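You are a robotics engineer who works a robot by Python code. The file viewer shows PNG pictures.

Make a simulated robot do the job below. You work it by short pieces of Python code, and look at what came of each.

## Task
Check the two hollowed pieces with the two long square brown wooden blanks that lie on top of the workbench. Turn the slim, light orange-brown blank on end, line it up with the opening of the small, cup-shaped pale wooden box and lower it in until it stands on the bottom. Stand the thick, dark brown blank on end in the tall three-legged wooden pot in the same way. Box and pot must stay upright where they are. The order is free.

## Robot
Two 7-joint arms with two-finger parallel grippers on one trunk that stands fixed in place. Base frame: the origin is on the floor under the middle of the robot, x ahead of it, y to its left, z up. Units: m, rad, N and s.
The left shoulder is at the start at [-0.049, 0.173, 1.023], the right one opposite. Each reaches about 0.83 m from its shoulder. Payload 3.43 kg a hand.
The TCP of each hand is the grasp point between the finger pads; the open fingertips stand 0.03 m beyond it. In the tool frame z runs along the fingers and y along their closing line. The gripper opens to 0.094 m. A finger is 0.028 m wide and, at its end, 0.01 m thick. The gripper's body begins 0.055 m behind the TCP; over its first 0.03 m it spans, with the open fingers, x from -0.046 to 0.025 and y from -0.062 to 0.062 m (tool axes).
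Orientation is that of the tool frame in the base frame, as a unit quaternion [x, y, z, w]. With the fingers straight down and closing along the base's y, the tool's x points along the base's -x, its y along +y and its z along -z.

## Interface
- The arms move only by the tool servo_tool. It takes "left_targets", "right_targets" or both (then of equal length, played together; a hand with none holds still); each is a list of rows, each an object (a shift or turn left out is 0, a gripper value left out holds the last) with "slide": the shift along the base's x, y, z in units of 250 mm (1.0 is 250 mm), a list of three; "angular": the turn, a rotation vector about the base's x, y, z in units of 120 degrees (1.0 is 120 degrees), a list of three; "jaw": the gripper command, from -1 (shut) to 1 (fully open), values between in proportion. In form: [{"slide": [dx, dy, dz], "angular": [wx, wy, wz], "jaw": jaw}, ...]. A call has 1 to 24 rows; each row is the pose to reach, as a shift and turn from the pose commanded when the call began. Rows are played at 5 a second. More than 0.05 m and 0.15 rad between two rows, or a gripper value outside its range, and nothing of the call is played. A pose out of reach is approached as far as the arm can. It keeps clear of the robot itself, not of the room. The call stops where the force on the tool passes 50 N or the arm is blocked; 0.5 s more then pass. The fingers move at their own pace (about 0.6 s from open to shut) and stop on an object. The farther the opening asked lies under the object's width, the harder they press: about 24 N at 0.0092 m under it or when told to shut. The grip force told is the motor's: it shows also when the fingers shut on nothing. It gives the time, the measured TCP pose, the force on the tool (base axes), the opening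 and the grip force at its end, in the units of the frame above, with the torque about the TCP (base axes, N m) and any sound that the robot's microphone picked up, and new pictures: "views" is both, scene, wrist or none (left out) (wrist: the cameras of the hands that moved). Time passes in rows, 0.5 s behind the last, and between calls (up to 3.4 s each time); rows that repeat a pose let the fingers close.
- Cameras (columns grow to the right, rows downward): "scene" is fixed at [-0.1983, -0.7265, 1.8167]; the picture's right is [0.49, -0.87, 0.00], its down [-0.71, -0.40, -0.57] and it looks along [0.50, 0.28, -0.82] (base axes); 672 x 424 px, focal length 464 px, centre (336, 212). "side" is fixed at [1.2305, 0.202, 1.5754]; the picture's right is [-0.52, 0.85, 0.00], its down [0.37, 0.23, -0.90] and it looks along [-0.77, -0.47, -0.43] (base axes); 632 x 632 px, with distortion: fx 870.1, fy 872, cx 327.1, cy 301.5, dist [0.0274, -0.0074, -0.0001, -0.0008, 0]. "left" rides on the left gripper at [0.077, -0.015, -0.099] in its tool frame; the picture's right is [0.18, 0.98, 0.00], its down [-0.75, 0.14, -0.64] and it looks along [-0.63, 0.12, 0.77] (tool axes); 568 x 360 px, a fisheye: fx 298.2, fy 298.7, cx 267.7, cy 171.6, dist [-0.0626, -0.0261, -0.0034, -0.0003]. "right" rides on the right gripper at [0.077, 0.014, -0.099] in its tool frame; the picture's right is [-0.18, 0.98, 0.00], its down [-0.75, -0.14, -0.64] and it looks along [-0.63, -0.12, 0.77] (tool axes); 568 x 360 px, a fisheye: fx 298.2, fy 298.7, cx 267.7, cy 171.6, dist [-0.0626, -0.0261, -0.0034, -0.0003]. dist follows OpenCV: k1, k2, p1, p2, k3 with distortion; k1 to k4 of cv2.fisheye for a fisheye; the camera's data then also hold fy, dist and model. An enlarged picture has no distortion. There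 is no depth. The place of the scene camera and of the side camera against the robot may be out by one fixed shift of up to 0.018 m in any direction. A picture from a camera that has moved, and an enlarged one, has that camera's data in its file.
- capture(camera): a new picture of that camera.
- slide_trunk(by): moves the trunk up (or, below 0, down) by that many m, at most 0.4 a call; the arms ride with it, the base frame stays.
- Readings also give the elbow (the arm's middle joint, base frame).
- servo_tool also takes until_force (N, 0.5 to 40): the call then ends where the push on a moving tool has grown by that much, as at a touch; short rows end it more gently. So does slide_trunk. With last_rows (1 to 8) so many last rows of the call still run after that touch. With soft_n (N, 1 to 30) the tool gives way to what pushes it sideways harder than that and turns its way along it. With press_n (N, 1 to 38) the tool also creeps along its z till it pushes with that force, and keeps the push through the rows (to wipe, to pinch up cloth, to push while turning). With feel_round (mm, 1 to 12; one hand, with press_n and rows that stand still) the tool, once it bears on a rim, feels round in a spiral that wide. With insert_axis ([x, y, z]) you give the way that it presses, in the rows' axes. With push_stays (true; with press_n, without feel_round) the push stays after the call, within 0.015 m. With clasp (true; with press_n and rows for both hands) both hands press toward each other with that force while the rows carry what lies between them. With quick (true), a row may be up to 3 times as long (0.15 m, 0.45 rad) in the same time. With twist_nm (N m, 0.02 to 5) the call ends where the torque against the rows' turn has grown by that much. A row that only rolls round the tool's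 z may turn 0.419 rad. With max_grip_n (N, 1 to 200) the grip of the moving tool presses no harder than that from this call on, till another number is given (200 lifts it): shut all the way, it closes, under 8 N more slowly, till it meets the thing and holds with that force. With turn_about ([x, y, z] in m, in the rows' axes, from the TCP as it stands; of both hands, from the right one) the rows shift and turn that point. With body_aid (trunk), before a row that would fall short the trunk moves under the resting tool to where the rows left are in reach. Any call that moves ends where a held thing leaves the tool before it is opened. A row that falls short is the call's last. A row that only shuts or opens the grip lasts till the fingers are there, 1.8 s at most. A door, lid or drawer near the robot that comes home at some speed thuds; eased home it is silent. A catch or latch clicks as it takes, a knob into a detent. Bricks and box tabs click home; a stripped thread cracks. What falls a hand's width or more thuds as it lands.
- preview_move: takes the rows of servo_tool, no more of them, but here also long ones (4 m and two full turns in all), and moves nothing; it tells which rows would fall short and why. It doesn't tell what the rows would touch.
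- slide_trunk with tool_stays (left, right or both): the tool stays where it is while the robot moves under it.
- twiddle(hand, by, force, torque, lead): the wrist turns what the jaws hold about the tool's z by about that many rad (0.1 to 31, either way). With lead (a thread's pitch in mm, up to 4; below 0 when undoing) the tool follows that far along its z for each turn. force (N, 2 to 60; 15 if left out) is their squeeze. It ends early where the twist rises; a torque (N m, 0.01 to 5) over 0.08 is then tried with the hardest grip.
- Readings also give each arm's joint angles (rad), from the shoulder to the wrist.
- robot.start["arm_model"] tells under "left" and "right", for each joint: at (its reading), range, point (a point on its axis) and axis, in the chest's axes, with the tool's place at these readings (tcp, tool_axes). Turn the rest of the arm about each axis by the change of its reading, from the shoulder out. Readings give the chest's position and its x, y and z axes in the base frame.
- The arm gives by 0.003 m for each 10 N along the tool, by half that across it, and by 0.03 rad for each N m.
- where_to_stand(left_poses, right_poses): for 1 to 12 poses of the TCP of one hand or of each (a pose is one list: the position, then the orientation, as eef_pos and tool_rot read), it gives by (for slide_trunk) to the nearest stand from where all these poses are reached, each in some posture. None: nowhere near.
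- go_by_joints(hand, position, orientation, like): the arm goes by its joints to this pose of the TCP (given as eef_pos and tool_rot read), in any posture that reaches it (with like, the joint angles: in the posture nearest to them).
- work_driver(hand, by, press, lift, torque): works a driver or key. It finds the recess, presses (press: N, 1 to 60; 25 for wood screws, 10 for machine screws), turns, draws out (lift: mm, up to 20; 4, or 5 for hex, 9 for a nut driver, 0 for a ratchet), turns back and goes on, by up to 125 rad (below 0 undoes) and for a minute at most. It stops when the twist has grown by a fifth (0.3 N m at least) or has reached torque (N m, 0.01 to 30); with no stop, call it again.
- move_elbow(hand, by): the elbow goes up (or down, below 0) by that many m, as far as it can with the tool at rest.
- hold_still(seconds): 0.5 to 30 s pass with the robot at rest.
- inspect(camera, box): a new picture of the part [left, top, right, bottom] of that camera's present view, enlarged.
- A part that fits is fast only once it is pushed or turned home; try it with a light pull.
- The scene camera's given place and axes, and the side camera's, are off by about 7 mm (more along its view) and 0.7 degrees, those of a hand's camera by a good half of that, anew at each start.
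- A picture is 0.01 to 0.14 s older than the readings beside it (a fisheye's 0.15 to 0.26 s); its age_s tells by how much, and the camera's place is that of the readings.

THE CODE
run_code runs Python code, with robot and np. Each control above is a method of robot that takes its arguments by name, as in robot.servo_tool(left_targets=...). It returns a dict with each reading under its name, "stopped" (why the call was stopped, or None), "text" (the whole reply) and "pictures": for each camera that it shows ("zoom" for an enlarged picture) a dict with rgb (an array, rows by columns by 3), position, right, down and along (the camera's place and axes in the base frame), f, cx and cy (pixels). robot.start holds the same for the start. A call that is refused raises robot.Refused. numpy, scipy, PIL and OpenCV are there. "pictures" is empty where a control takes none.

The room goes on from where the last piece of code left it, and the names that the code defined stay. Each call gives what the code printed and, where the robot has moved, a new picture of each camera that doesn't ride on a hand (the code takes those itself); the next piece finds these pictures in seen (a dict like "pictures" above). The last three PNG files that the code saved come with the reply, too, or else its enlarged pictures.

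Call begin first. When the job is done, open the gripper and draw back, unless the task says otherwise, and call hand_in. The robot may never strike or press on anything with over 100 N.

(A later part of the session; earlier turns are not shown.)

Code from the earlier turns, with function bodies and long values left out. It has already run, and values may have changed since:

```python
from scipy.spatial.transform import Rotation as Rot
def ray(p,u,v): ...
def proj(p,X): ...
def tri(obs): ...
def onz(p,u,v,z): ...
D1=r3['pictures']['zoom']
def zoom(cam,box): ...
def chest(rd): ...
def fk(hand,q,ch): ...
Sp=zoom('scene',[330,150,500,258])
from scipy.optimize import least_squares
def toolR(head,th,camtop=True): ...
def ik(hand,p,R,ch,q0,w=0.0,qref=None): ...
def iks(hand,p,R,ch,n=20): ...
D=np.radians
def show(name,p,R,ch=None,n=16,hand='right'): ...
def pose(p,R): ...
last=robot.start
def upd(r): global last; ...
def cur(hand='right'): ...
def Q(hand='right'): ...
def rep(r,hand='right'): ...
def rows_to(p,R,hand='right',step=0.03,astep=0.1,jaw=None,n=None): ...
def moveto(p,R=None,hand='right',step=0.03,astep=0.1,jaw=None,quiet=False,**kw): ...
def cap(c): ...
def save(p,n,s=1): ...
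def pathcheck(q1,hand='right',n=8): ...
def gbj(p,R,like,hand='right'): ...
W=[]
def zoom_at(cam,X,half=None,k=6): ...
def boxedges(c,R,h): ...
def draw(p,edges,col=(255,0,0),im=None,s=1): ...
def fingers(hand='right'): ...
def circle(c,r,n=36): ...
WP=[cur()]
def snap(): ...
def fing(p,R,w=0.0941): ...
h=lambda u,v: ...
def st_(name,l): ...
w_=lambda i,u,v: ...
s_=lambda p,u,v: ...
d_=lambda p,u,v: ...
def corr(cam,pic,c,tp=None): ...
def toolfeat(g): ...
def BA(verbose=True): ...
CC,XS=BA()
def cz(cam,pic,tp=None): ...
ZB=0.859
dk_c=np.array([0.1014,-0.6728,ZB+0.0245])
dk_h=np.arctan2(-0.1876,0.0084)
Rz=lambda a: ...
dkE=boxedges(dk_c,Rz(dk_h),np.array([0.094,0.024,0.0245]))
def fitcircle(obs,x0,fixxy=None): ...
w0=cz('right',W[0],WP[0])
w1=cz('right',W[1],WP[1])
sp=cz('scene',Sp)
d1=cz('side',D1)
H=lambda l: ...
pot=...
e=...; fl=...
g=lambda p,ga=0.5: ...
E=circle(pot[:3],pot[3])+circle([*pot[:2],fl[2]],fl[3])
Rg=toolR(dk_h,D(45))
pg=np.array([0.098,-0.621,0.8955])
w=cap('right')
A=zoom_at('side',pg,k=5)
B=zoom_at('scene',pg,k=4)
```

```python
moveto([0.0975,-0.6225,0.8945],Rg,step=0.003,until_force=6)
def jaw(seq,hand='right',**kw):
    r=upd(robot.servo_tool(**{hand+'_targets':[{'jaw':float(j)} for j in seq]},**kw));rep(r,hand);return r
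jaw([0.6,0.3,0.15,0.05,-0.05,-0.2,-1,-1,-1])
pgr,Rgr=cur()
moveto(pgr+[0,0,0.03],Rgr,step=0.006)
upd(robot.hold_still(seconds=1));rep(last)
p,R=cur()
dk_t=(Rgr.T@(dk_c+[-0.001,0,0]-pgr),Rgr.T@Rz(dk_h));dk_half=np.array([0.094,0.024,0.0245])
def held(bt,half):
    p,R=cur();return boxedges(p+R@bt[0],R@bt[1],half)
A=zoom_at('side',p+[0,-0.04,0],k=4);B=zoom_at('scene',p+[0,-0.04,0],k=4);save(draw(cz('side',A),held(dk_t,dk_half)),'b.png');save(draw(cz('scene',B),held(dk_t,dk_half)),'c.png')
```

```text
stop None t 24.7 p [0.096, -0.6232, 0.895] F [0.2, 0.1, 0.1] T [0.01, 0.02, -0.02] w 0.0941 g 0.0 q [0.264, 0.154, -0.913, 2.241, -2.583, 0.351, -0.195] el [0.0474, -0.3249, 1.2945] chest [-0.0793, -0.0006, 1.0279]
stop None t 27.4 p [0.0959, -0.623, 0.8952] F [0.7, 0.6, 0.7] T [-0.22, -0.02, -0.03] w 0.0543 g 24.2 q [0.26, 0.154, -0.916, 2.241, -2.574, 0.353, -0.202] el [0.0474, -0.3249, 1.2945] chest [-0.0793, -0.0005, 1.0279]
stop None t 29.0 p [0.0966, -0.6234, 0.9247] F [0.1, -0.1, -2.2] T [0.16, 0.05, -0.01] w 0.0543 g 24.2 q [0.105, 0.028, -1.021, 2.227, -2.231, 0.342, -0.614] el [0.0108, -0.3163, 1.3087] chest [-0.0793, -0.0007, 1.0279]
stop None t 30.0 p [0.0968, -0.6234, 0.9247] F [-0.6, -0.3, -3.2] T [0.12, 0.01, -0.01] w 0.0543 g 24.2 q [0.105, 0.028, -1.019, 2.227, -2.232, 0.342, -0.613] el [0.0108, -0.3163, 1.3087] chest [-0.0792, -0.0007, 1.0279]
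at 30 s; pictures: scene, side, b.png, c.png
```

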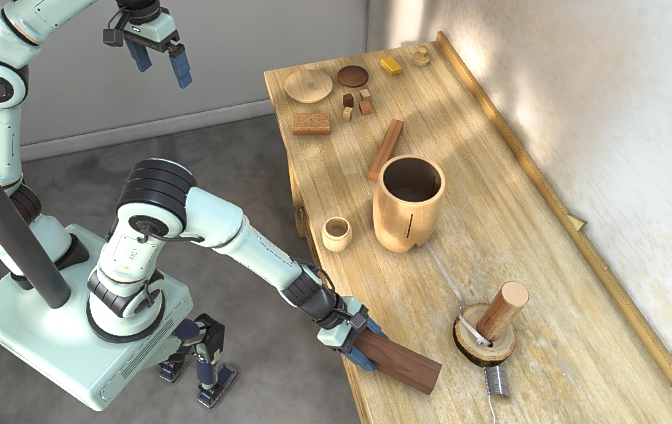

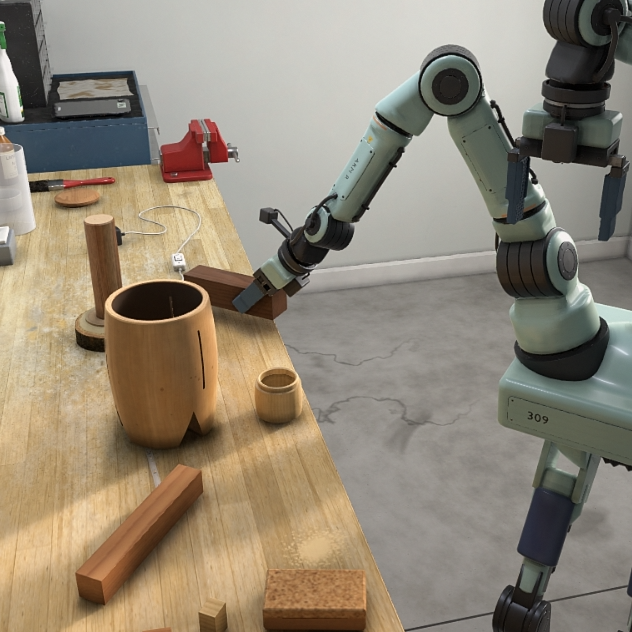

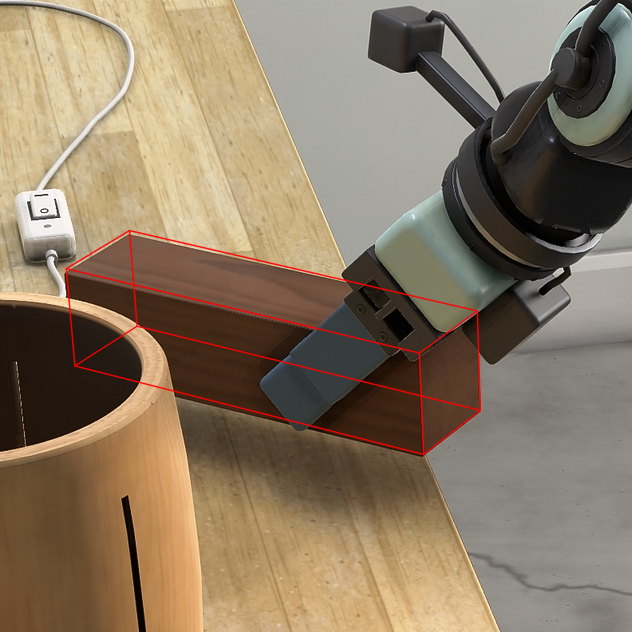

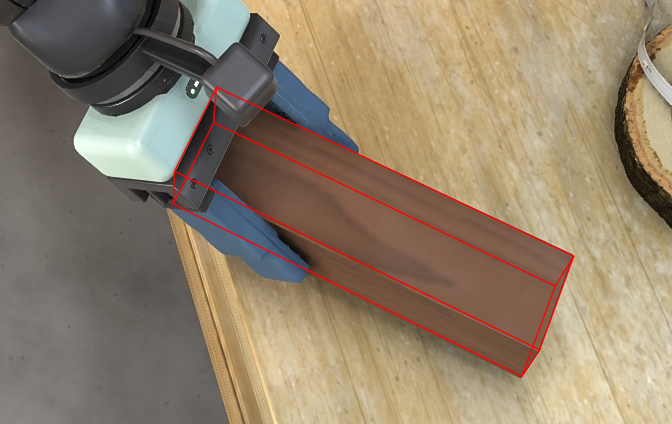

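```python
w=cap('right');save(g(w,0.7),'a.png',2)
z1=zoom('right',[130,60,430,250]);save(g(z1,0.6),'b.png',2)
B=zoom_at('scene',cur()[0],k=6);save(g(B,0.7),'c.png',2)
```

```text
at 30 s; pictures: a.png, b.png, c.png
```

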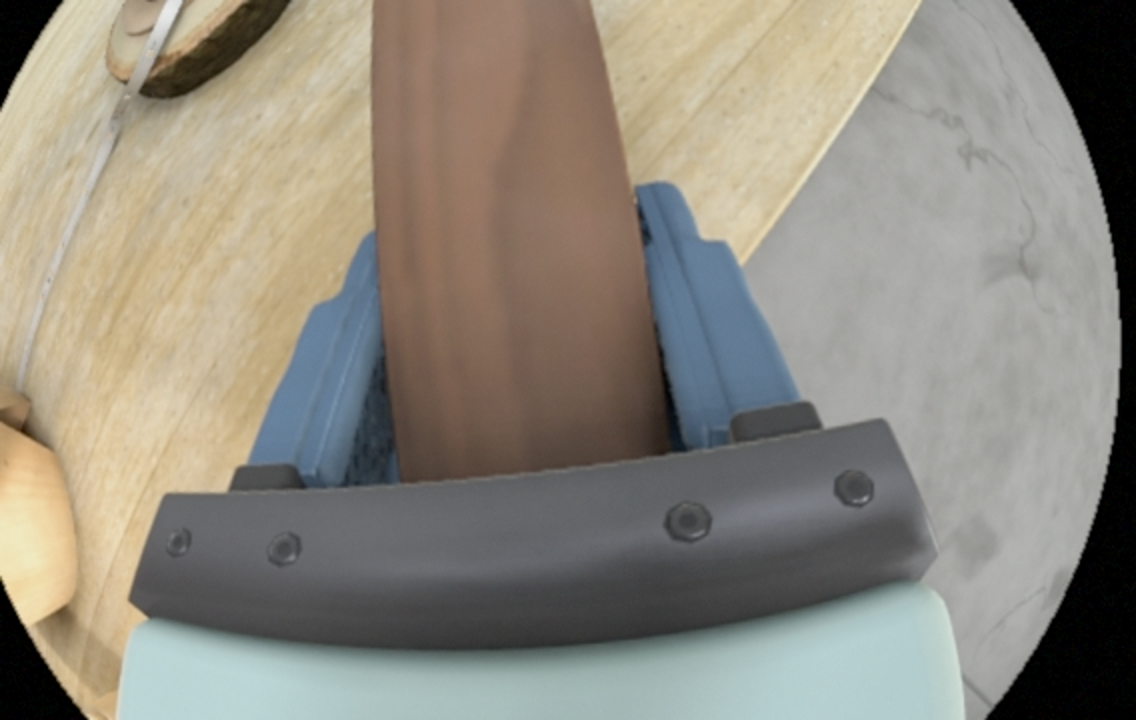

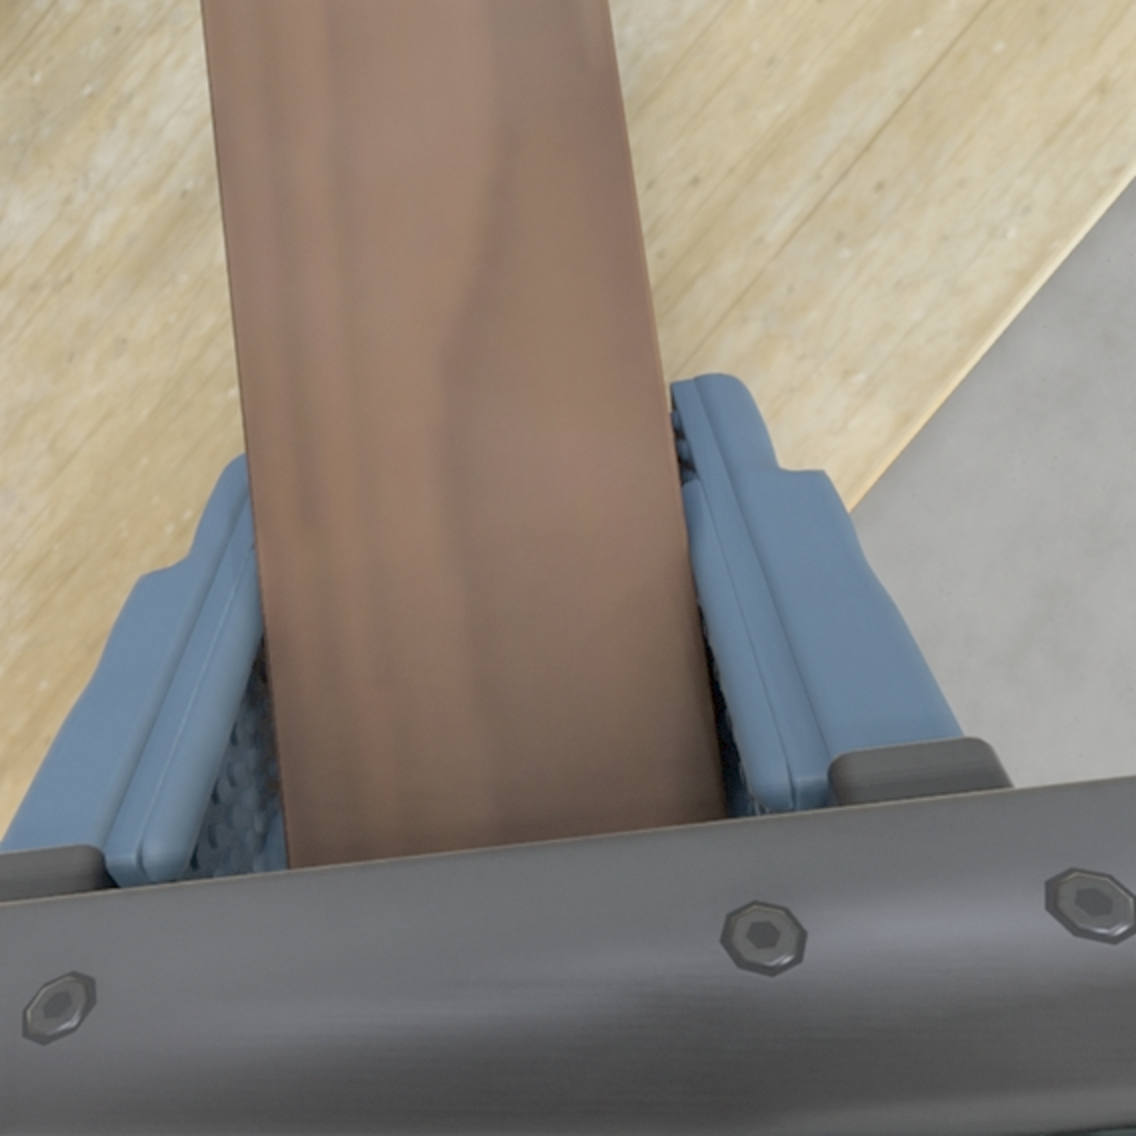

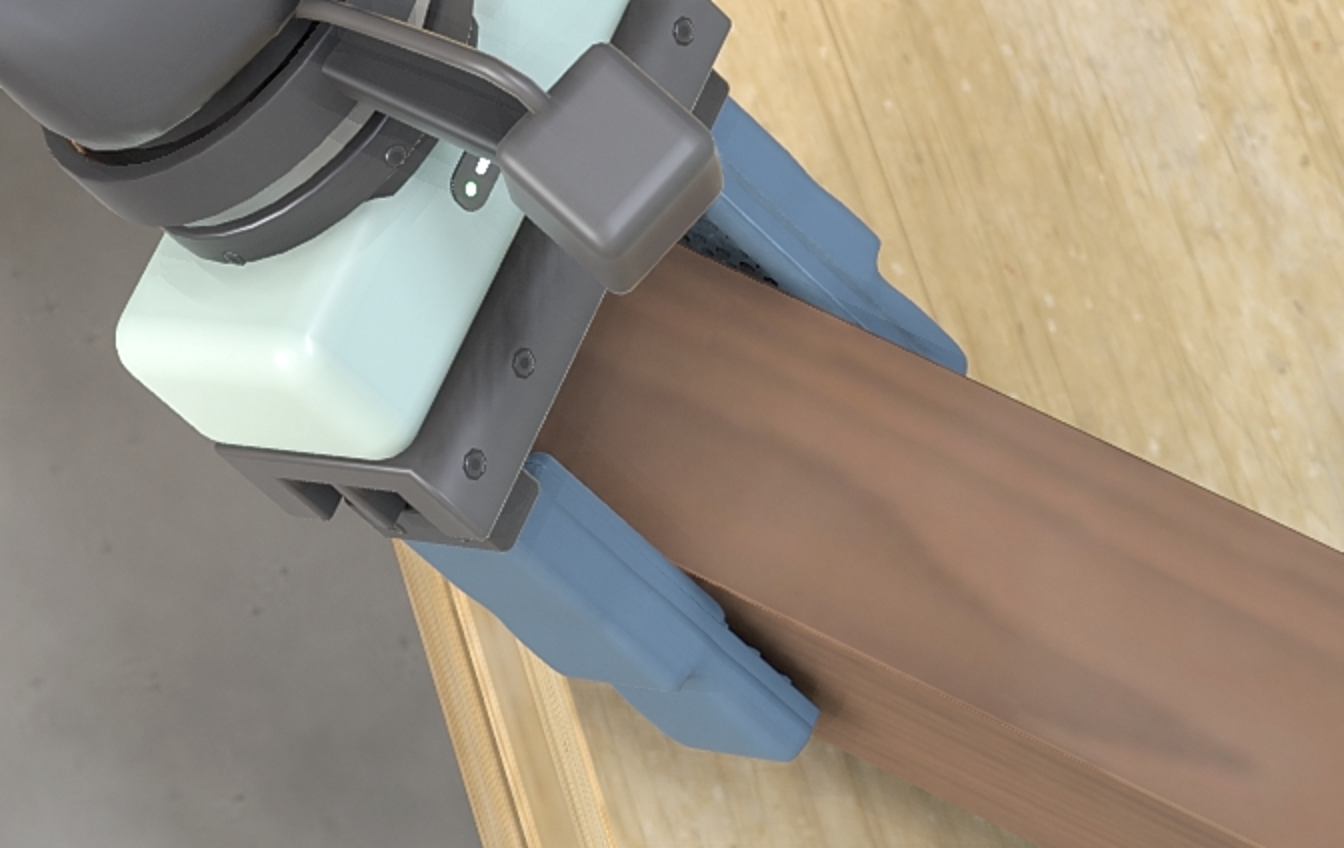

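```python
moveto([0.10,-0.62,1.12],Rg,step=0.02)
moveto([0.20,-0.57,1.25],toolR(D(-62),D(45)),step=0.02,astep=0.06)
p,R=cur()
rows=[{'angular':list(map(float,R[:,2]*np.pi*i/24/D(120)))} for i in range(1,25)]
print(robot.preview_move(right_targets=rows)['text'])
```

```text
stop None t 32.5 p [0.0984, -0.6185, 1.1205] F [-0.1, -0.4, -2.7] T [0.15, 0.01, -0.01] w 0.0543 g 23.4 q [0.028, -0.496, -0.623, 1.936, -1.272, 0.93, -1.866] el [-0.1414, -0.2935, 1.3119] chest [-0.0793, -0.0007, 1.0278]
stop None t 34.8 p [0.2007, -0.5709, 1.2503] F [0.1, -0.2, -3.6] T [0.12, 0.04, -0.01] w 0.0543 g 24.5 q [-0.188, -0.459, -0.433, 1.555, -1.023, 1.15, -2.395] el [-0.1215, -0.3121, 1.3068] chest [-0.0793, -0.0007, 1.0278]
every row is in reach
at 35 s; pictures: scene, side
```

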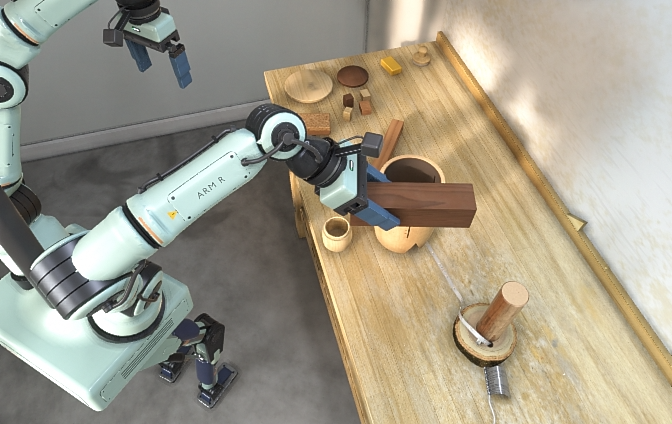

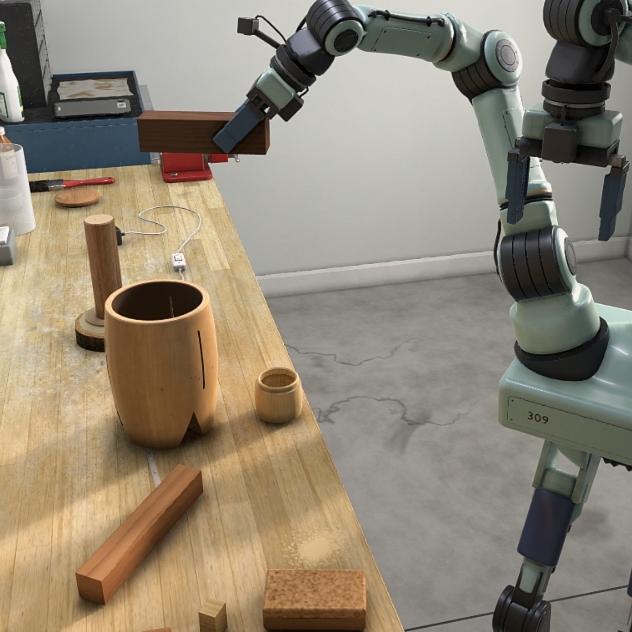

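```python
def roll(ang,n=20,hand='right'):
    p,R=cur(hand)
    rows=[{'angular':list(map(float,R[:,2]*ang*i/n/D(120)))} for i in range(1,n+1)]
    r=upd(robot.servo_tool(**{hand+'_targets':rows}));rep(r,hand);return r
r=roll(np.pi/2)
if not r['stopped']:r=roll(np.pi/2)
upd(robot.hold_still(seconds=1));rep(last)
p,R=cur();print('blank axis',R@dk_t[1][:,0])
A=zoom_at('side',p+[0,0,-0.05],k=3.5);B=zoom_at('scene',p+[0,0,-0.05],k=4);save(draw(cz('side',A),held(dk_t,dk_half)),'b.png');save(draw(cz('scene',B),held(dk_t,dk_half)),'c.png')
```

```text
stop None t 39.3 p [0.2021, -0.5722, 1.2491] F [-0.2, 0.6, -2.9] T [0.15, 0.01, 0.0] w 0.0543 g 23.6 q [0.065, -0.414, -0.335, 1.555, -0.864, 1.038, -0.915] el [-0.1114, -0.2824, 1.3209] chest [-0.0795, -0.0007, 1.0274]
stop None t 43.8 p [0.2019, -0.5706, 1.2503] F [0.2, -0.2, -2.6] T [0.06, 0.04, -0.01] w 0.0543 g 23.9 q [0.391, -0.377, -0.175, 1.548, -0.663, 0.949, 0.539] el [-0.0913, -0.2532, 1.3323] chest [-0.0795, -0.0007, 1.0274]
stop None t 44.8 p [0.2019, -0.5706, 1.2502] F [0.6, -0.5, -4.0] T [0.04, 0.03, 0.02] w 0.0543 g 23.9 q [0.389, -0.377, -0.176, 1.546, -0.663, 0.951, 0.536] el [-0.0913, -0.2532, 1.3323] chest [-0.0795, -0.0007, 1.0274]
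blank axis [ 0.0029 -0.0037 -1.    ]
at 45 s; pictures: scene, side, b.png, c.png
```

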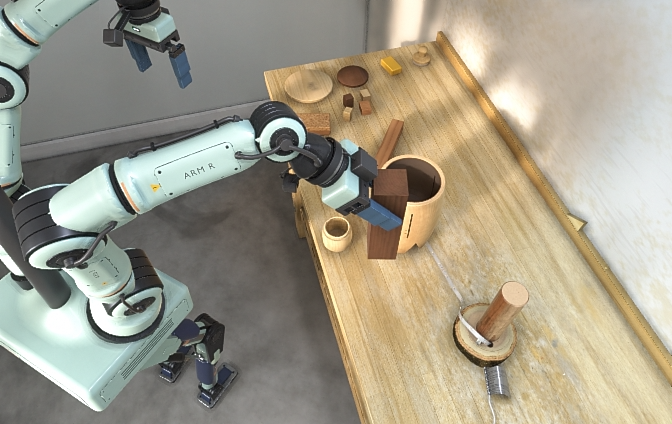

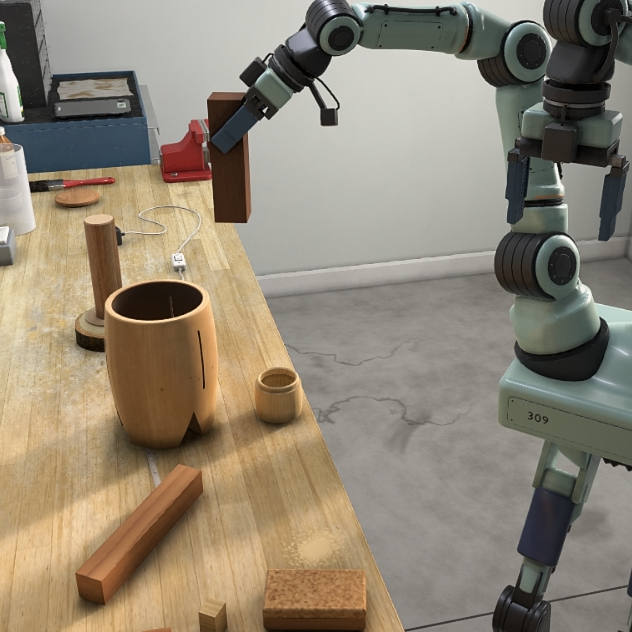

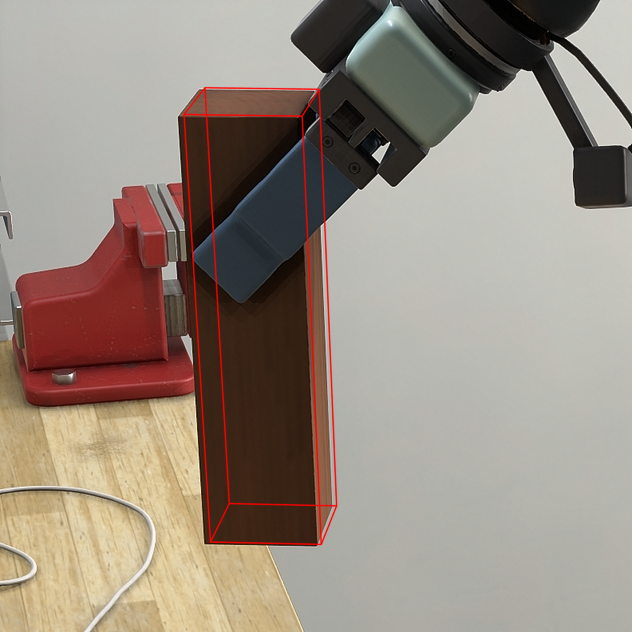

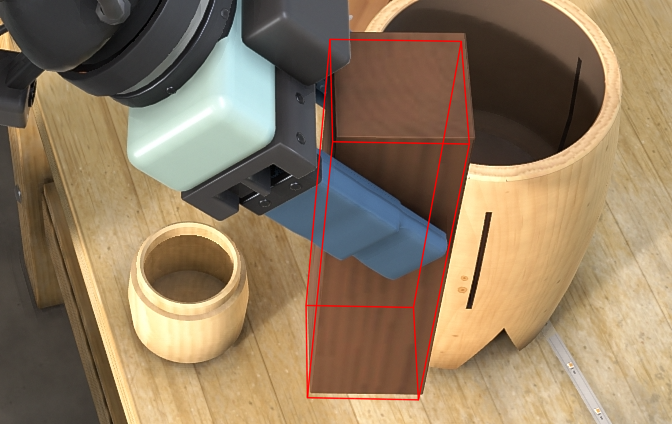

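```python
def upright(bt,head):
    R=toolR(head,D(45),False);b=R@bt[1][:,0]
    return Rot.align_vectors([[0,0,-1.]],[b])[0].as_matrix()@R
def tcp_for(bt,half,R,bottom):
    return np.array(bottom)-R@(bt[0]+bt[1][:,0]*half[0])
Rp=upright(dk_t,D(-45));pp=tcp_for(dk_t,dk_half,Rp,[pot[0],pot[1],1.09]);print(pp)
rows=rows_to(pp,Rp,step=0.02)
print(robot.preview_move(right_targets=rows+rows_to(pp-[0,0,0.17],Rp,n=1))['text'])
moveto(pp,Rp,step=0.015)
upd(robot.hold_still(seconds=1));rep(last)
p,R=cur();E=held(dk_t,dk_half)+circle(pot[:3],pot[3])
A=zoom_at('side',p+[0,0,-0.09],k=2.5);B=zoom_at('scene',p+[0,0,-0.09],k=3.5);save(draw(cz('side',A),E),'b.png');save(draw(cz('scene',B),E),'c.png')
```

```text
[ 0.4144 -0.5468  1.234 ]
every row is in reach
stop None t 48.2 p [0.4144, -0.5492, 1.2317] F [1.4, -0.1, -3.5] T [0.01, 0.05, 0.01] w 0.0543 g 24.1 q [0.291, 0.129, -0.091, 1.035, -0.532, 0.97, 0.374] el [0.0587, -0.3057, 1.301] chest [-0.0792, -0.0007, 1.0274]
stop None t 49.2 p [0.414, -0.5491, 1.2319] F [0.5, -0.1, -2.7] T [0.05, 0.03, -0.03] w 0.0543 g 24.0 q [0.291, 0.127, -0.089, 1.037, -0.532, 0.97, 0.374] el [0.0587, -0.3057, 1.301] chest [-0.0794, -0.0007, 1.0274]
at 49 s; pictures: scene, side, b.png, c.png
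```

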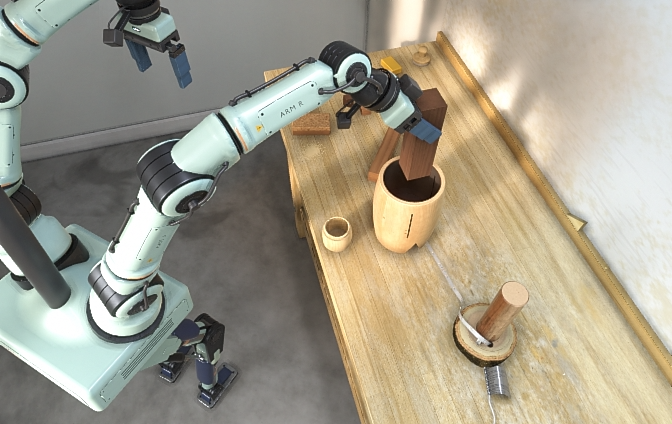

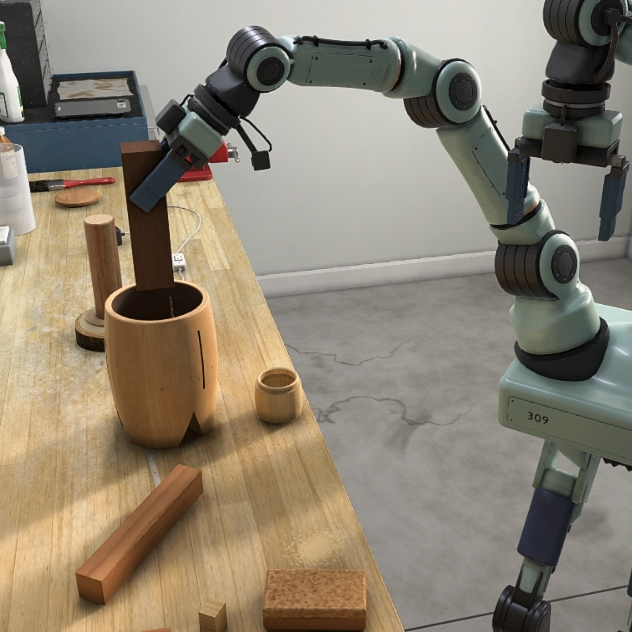

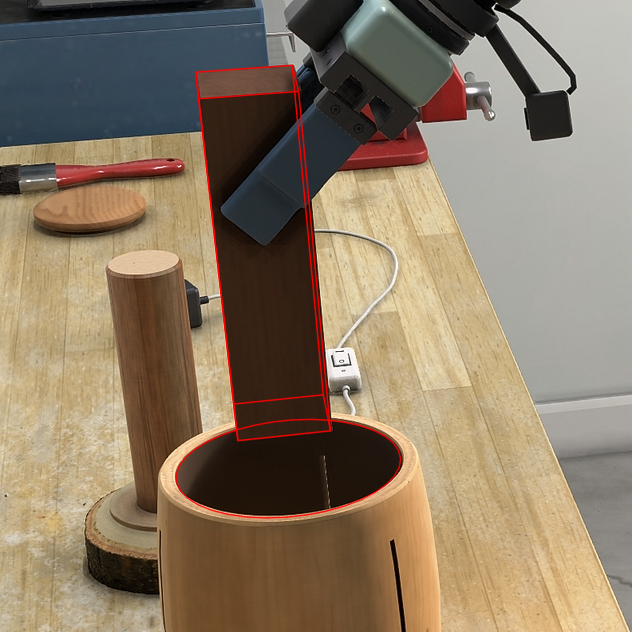

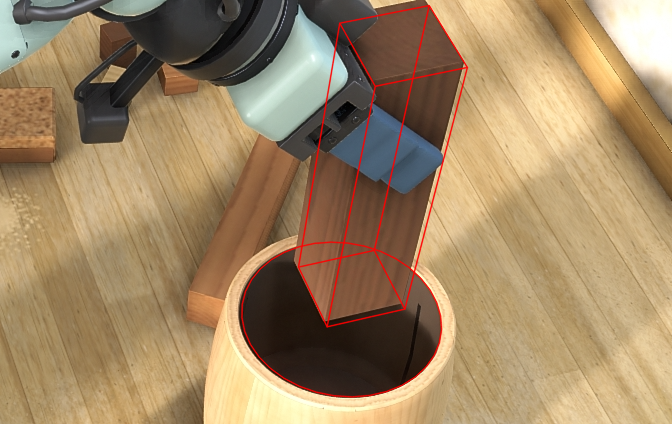

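```python
def bottom(bt,half):
    p,R=cur();return p+R@(bt[0]+bt[1][:,0]*half[0])
r=moveto(tcp_for(dk_t,dk_half,Rp,[pot[0],pot[1],0.975]),Rp,step=0.008,until_force=4)
upd(robot.hold_still(seconds=1));rep(last);print(bottom(dk_t,dk_half),cur()[1]@dk_t[1][:,0])
if not r['stopped']:
    r=moveto(tcp_for(dk_t,dk_half,Rp,[pot[0],pot[1],0.928]),Rp,step=0.002,until_force=3.5)
    print(r['text'][:300])
    upd(robot.hold_still(seconds=1));rep(last);print(bottom(dk_t,dk_half),cur()[1]@dk_t[1][:,0])
p,R=cur();E=held(dk_t,dk_half)+circle(pot[:3],pot[3])
A=zoom_at('side',p+[-0.02,0.02,0],k=3);B=zoom_at('scene',p+[-0.02,0.02,0],k=4);save(draw(cz('side',A),E),'b.png');save(draw(cz('scene',B),E),'c.png')
```

```text
stop None t 54.2 p [0.4139, -0.5455, 1.1184] F [-0.4, 0.2, -3.6] T [-0.02, 0.02, 0.04] w 0.0543 g 24.0 q [0.309, 0.094, -0.148, 1.456, -0.67, 0.609, 0.593] el [0.0518, -0.3057, 1.3039] chest [-0.0794, -0.0007, 1.0274]
stop None t 55.2 p [0.4139, -0.5453, 1.1188] F [-0.2, -0.4, -1.9] T [-0.01, 0.05, -0.02] w 0.0543 g 23.9 q [0.309, 0.094, -0.148, 1.456, -0.67, 0.609, 0.593] el [0.0518, -0.3057, 1.3039] chest [-0.0794, -0.0007, 1.0274]
[ 0.4205 -0.5552  0.9748] [-0.0007 -0.0006 -1.    ]
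stop stopped in row 24 (right hand): the force on the tool changed by as much as was asked; the commanded pose now lies on the row's line, as far along as the tool got t 60.9 p [0.4156, -0.5464, 1.0758] F [0.0, -0.1, -2.7] T [0.03, -0.01, -0.01] w 0.0543 g 23.9 q [0.307, 0.129, -0.185, 1.552, -0.766, 0.492, 0.719] el [0.0557, -0.3079, 1.2995] chest [-0.0795, -0.0006, 1.0274]
time: 60.9
left_eef_pos: [0.2932, -0.0507, 1.2499]
left_tool_rot: [-0.001, 1.0, 0.0, -0.001]
left_ft_force: [0.2, 0.5, -0.4]
left_torque: [-0.01, 0.01, 0.01]
left_grip_width: 0.0941
left_gripper_force: 0.0
left_joint angles: [-1.173, 0.539, -0.532, 0.836, -0.091, 1.953, 0.637]
left_elbow: [0.082, 0.
stop None t 61.9 p [0.4157, -0.5465, 1.0758] F [-0.5, 1.1, -2.5] T [0.04, -0.01, 0.01] w 0.0543 g 24.2 q [0.307, 0.129, -0.185, 1.552, -0.764, 0.492, 0.719] el [0.0557, -0.3079, 1.2995] chest [-0.0794, -0.0006, 1.0274]
[ 0.4225 -0.5564  0.9319] [ 0.0011 -0.0001 -1.    ]
at 62 s; pictures: scene, side, b.png, c.png
```

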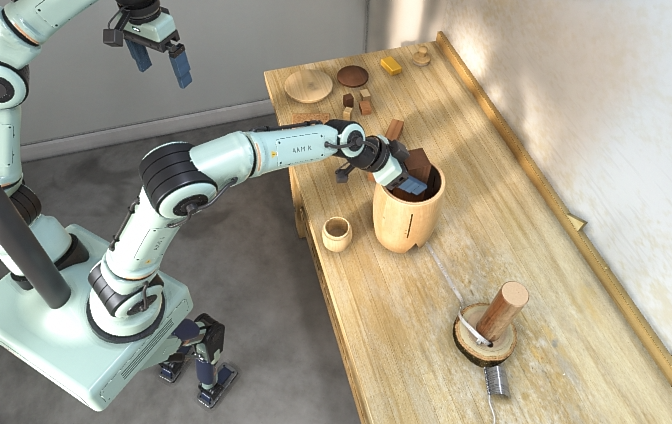

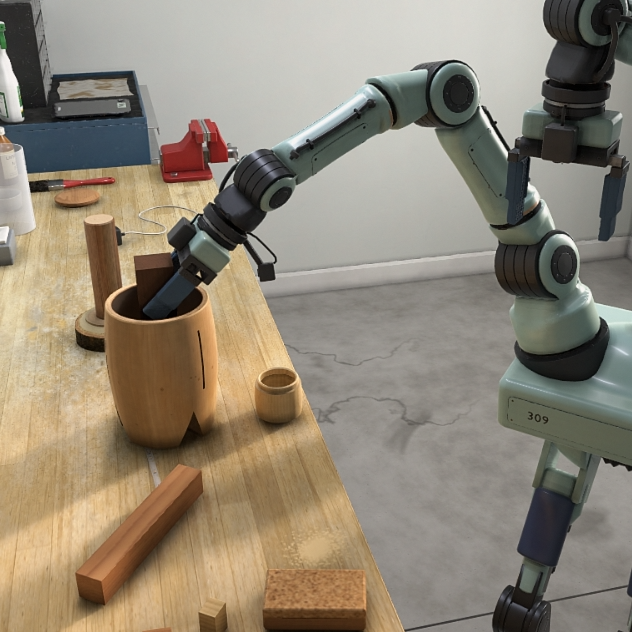

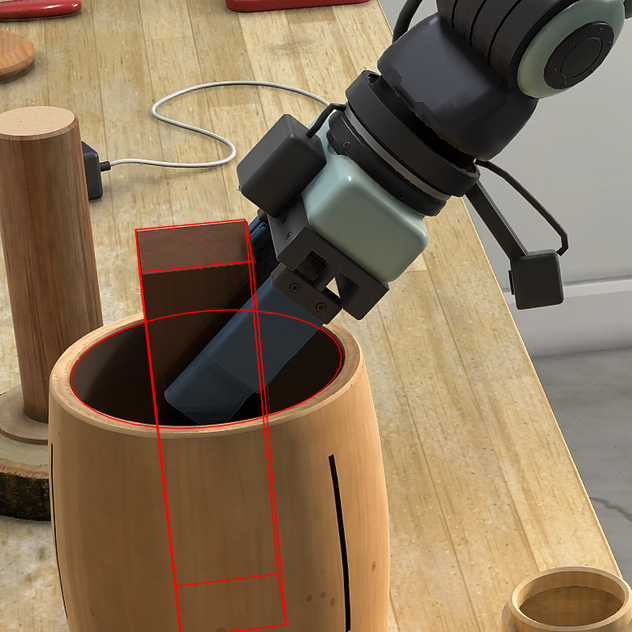

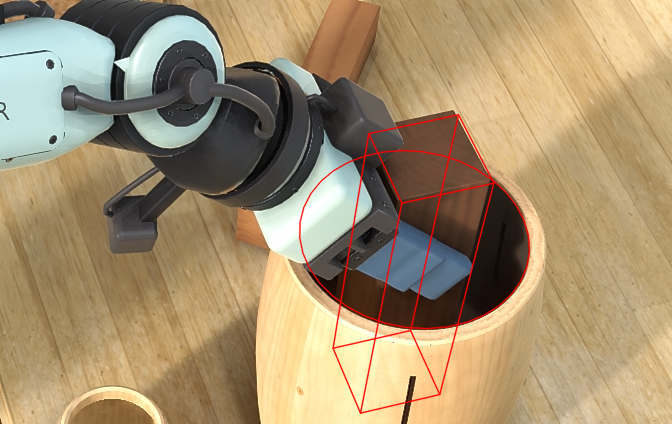

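```python
def nudge(d,hand='right',n=2,hold=1.5,**kw):
    d=np.array(d,float)
    r=upd(robot.servo_tool(**{hand+'_targets':[{'slide':list(map(float,d*(i+1)/n/0.25))} for i in range(n)]},**kw))
    s=r['stopped']
    r=upd(robot.hold_still(seconds=hold));print(s,r[hand+'_eef_pos'],r[hand+'_ft_force'],r[hand+'_torque']);return r
for i in range(6):
    r=nudge([0,0,-0.0006])
    if r['right_ft_force'][2]>-0.3:break
print(bottom(dk_t,dk_half))
```

```text
None [0.4152, -0.5467, 1.0756] [-0.1, 0.5, 0.2] [-0.02, -0.06, 0.02]
[ 0.422  -0.5566  0.9317]
at 64 s; pictures: scene, side
```

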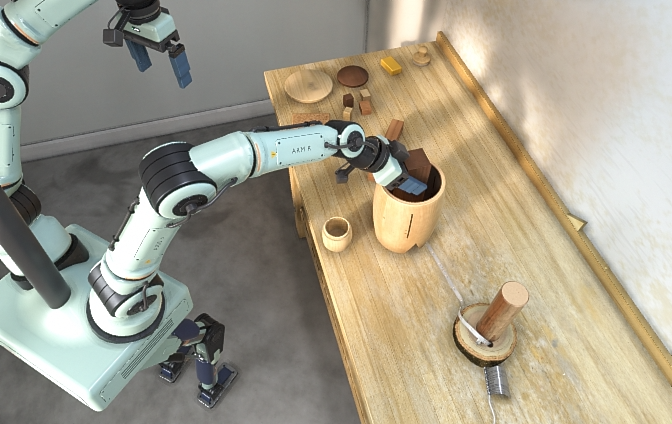

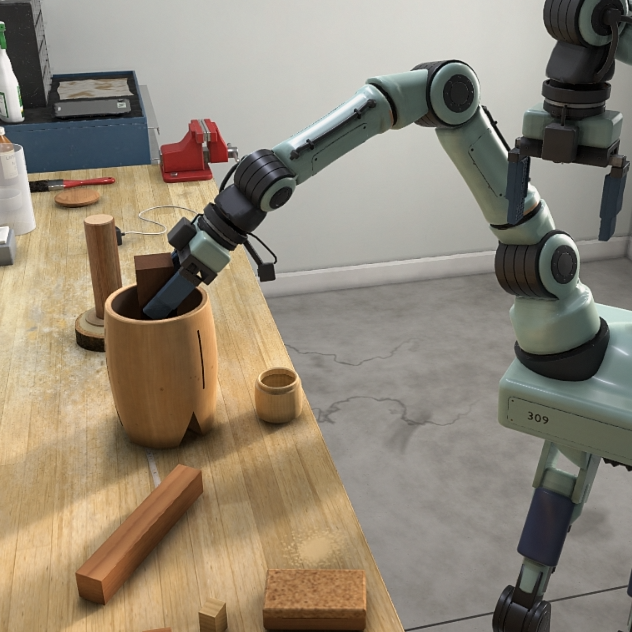

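```python
jw=lambda w:2*w/0.0941-1
jaw([jw(0.05),jw(0.056),jw(0.062),jw(0.068),jw(0.072),jw(0.072),jw(0.072)])
p,R=cur()
r=moveto(p-R[:,2]*0.10,R,step=0.008,until_force=4)
upd(robot.hold_still(seconds=1));rep(last)
A=zoom_at('side',p+[-0.02,0.02,0],k=3);B=zoom_at('scene',p+[-0.02,0.02,0],k=4);save(draw(cz('side',A),E),'b.png');save(draw(cz('scene',B),E),'c.png')
```

```text
stop None t 66.0 p [0.416, -0.5478, 1.0746] F [0.1, 0.5, 0.4] T [0.01, 0.01, 0.01] w 0.0725 g 0.0 q [0.307, 0.127, -0.188, 1.557, -0.771, 0.485, 0.726] el [0.0557, -0.3079, 1.2995] chest [-0.0795, -0.0005, 1.0274]
stop None t 70.5 p [0.365, -0.4968, 1.1454] F [0.9, 0.3, -0.2] T [-0.01, 0.0, -0.01] w 0.0725 g 0.0 q [0.223, -0.122, -0.113, 1.689, -0.841, 0.679, 0.775] el [-0.0162, -0.2883, 1.3271] chest [-0.0796, -0.0005, 1.0274]
stop None t 71.5 p [0.365, -0.4969, 1.1454] F [-0.3, -0.1, -0.2] T [0.01, -0.02, -0.01] w 0.0725 g 0.1 q [0.223, -0.122, -0.113, 1.689, -0.841, 0.679, 0.775] el [-0.0162, -0.2883, 1.3271] chest [-0.0795, -0.0005, 1.0274]
at 72 s; pictures: scene, side, b.png, c.png
```

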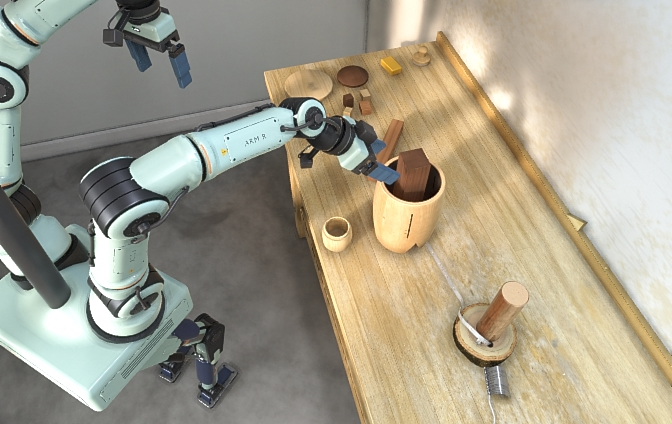

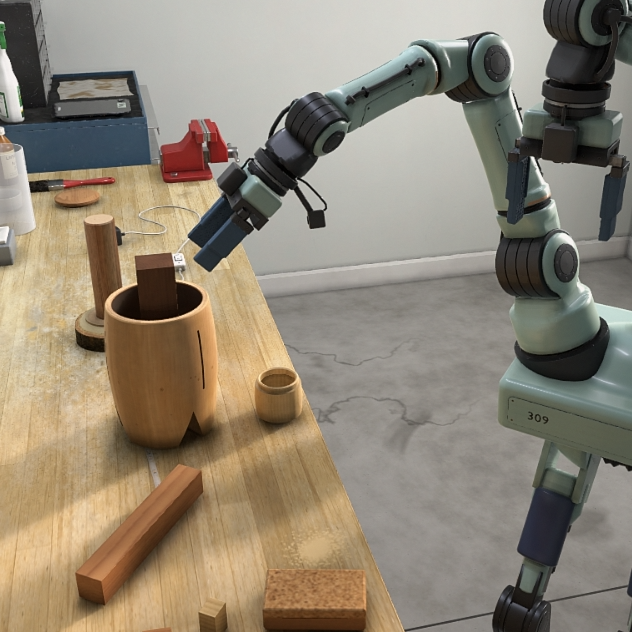

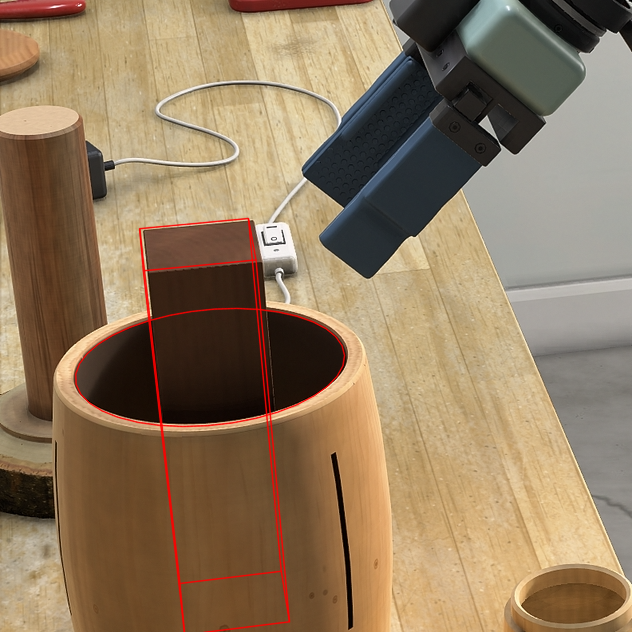

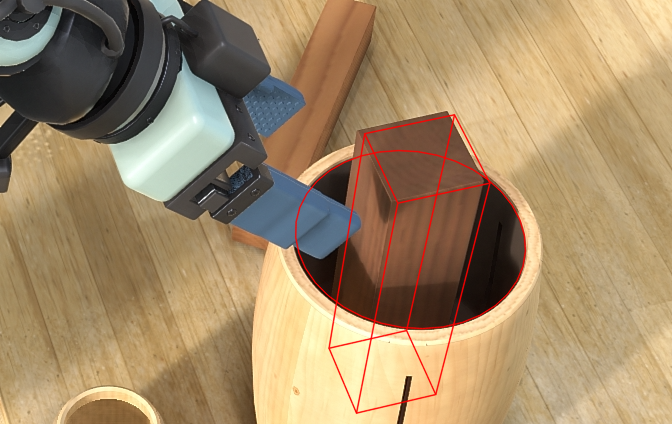

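```python
moveto([0.36,-0.40,1.20],toolR(D(-25),D(45),False),jaw=1)
r=roll(-np.pi/2,n=12);r=roll(-np.pi/2,n=12)
moveto([0.50,-0.37,1.10],toolR(D(-10),D(45)))
upd(robot.hold_still(seconds=1));rep(last)
p,R=cur()
def grid(sg,w):
    E=[]
    for z in(-0.04,-0.02,0,0.01,0.02,0.03):E.append((p+R@[-0.014,sg*w/2,z],p+R@[0.014,sg*w/2,z]))
    for x in(-0.014,0.014):E.append((p+R@[x,sg*w/2,-0.04],p+R@[x,sg*w/2,0.03]))
    return E
A=zoom_at('side',p+R@[0,0.047,0],k=8);save(g(A,0.5),'a.png');save(draw(g(cz('side',A),0.5),grid(1,0.0941)),'b.png')
z1=zoom('right',[60,100,230,270]);save(g(z1,0.6),'c.png')
```

```text
stop None t 72.9 p [0.359, -0.4015, 1.2011] F [0.0, -0.2, 0.4] T [-0.01, 0.01, -0.01] w 0.0938 g 0.2 q [0.056, -0.279, -0.061, 1.73, -0.635, 0.775, 0.415] el [-0.0661, -0.2813, 1.327] chest [-0.0794, -0.0006, 1.0274]
stop None t 75.8 p [0.3608, -0.3999, 1.2004] F [-0.3, -0.2, -0.6] T [-0.02, -0.01, -0.02] w 0.0938 g 0.0 q [-0.204, -0.29, -0.243, 1.733, -0.761, 0.824, -1.063] el [-0.0655, -0.3044, 1.3213] chest [-0.0796, -0.0005, 1.0274]
stop None t 78.7 p [0.361, -0.4, 1.1999] F [-0.7, 1.0, 1.0] T [0.02, -0.02, 0.01] w 0.0938 g 0.1 q [-0.449, -0.314, -0.405, 1.737, -0.881, 0.88, -2.553] el [-0.0678, -0.3211, 1.3117] chest [-0.0795, -0.0005, 1.0274]
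stop None t 81.3 p [0.4986, -0.3682, 1.0999] F [0.9, -0.3, 0.9] T [-0.02, 0.01, 0.02] w 0.0938 g 0.0 q [0.225, 0.138, 0.056, 1.559, -0.429, 0.48, -3.03] el [0.0673, -0.2975, 1.2998] chest [-0.0783, -0.0006, 1.0268]
stop None t 82.3 p [0.4985, -0.3683, 1.0999] F [-0.4, 0.4, -0.6] T [0.02, 0.0, -0.02] w 0.0938 g 0.1 q [0.225, 0.136, 0.054, 1.56, -0.429, 0.478, -3.03] el [0.0627, -0.295, 1.3018] chest [-0.0782, -0.0006, 1.0268]
at 82 s; pictures: scene, side, a.png, b.png, c.png
```

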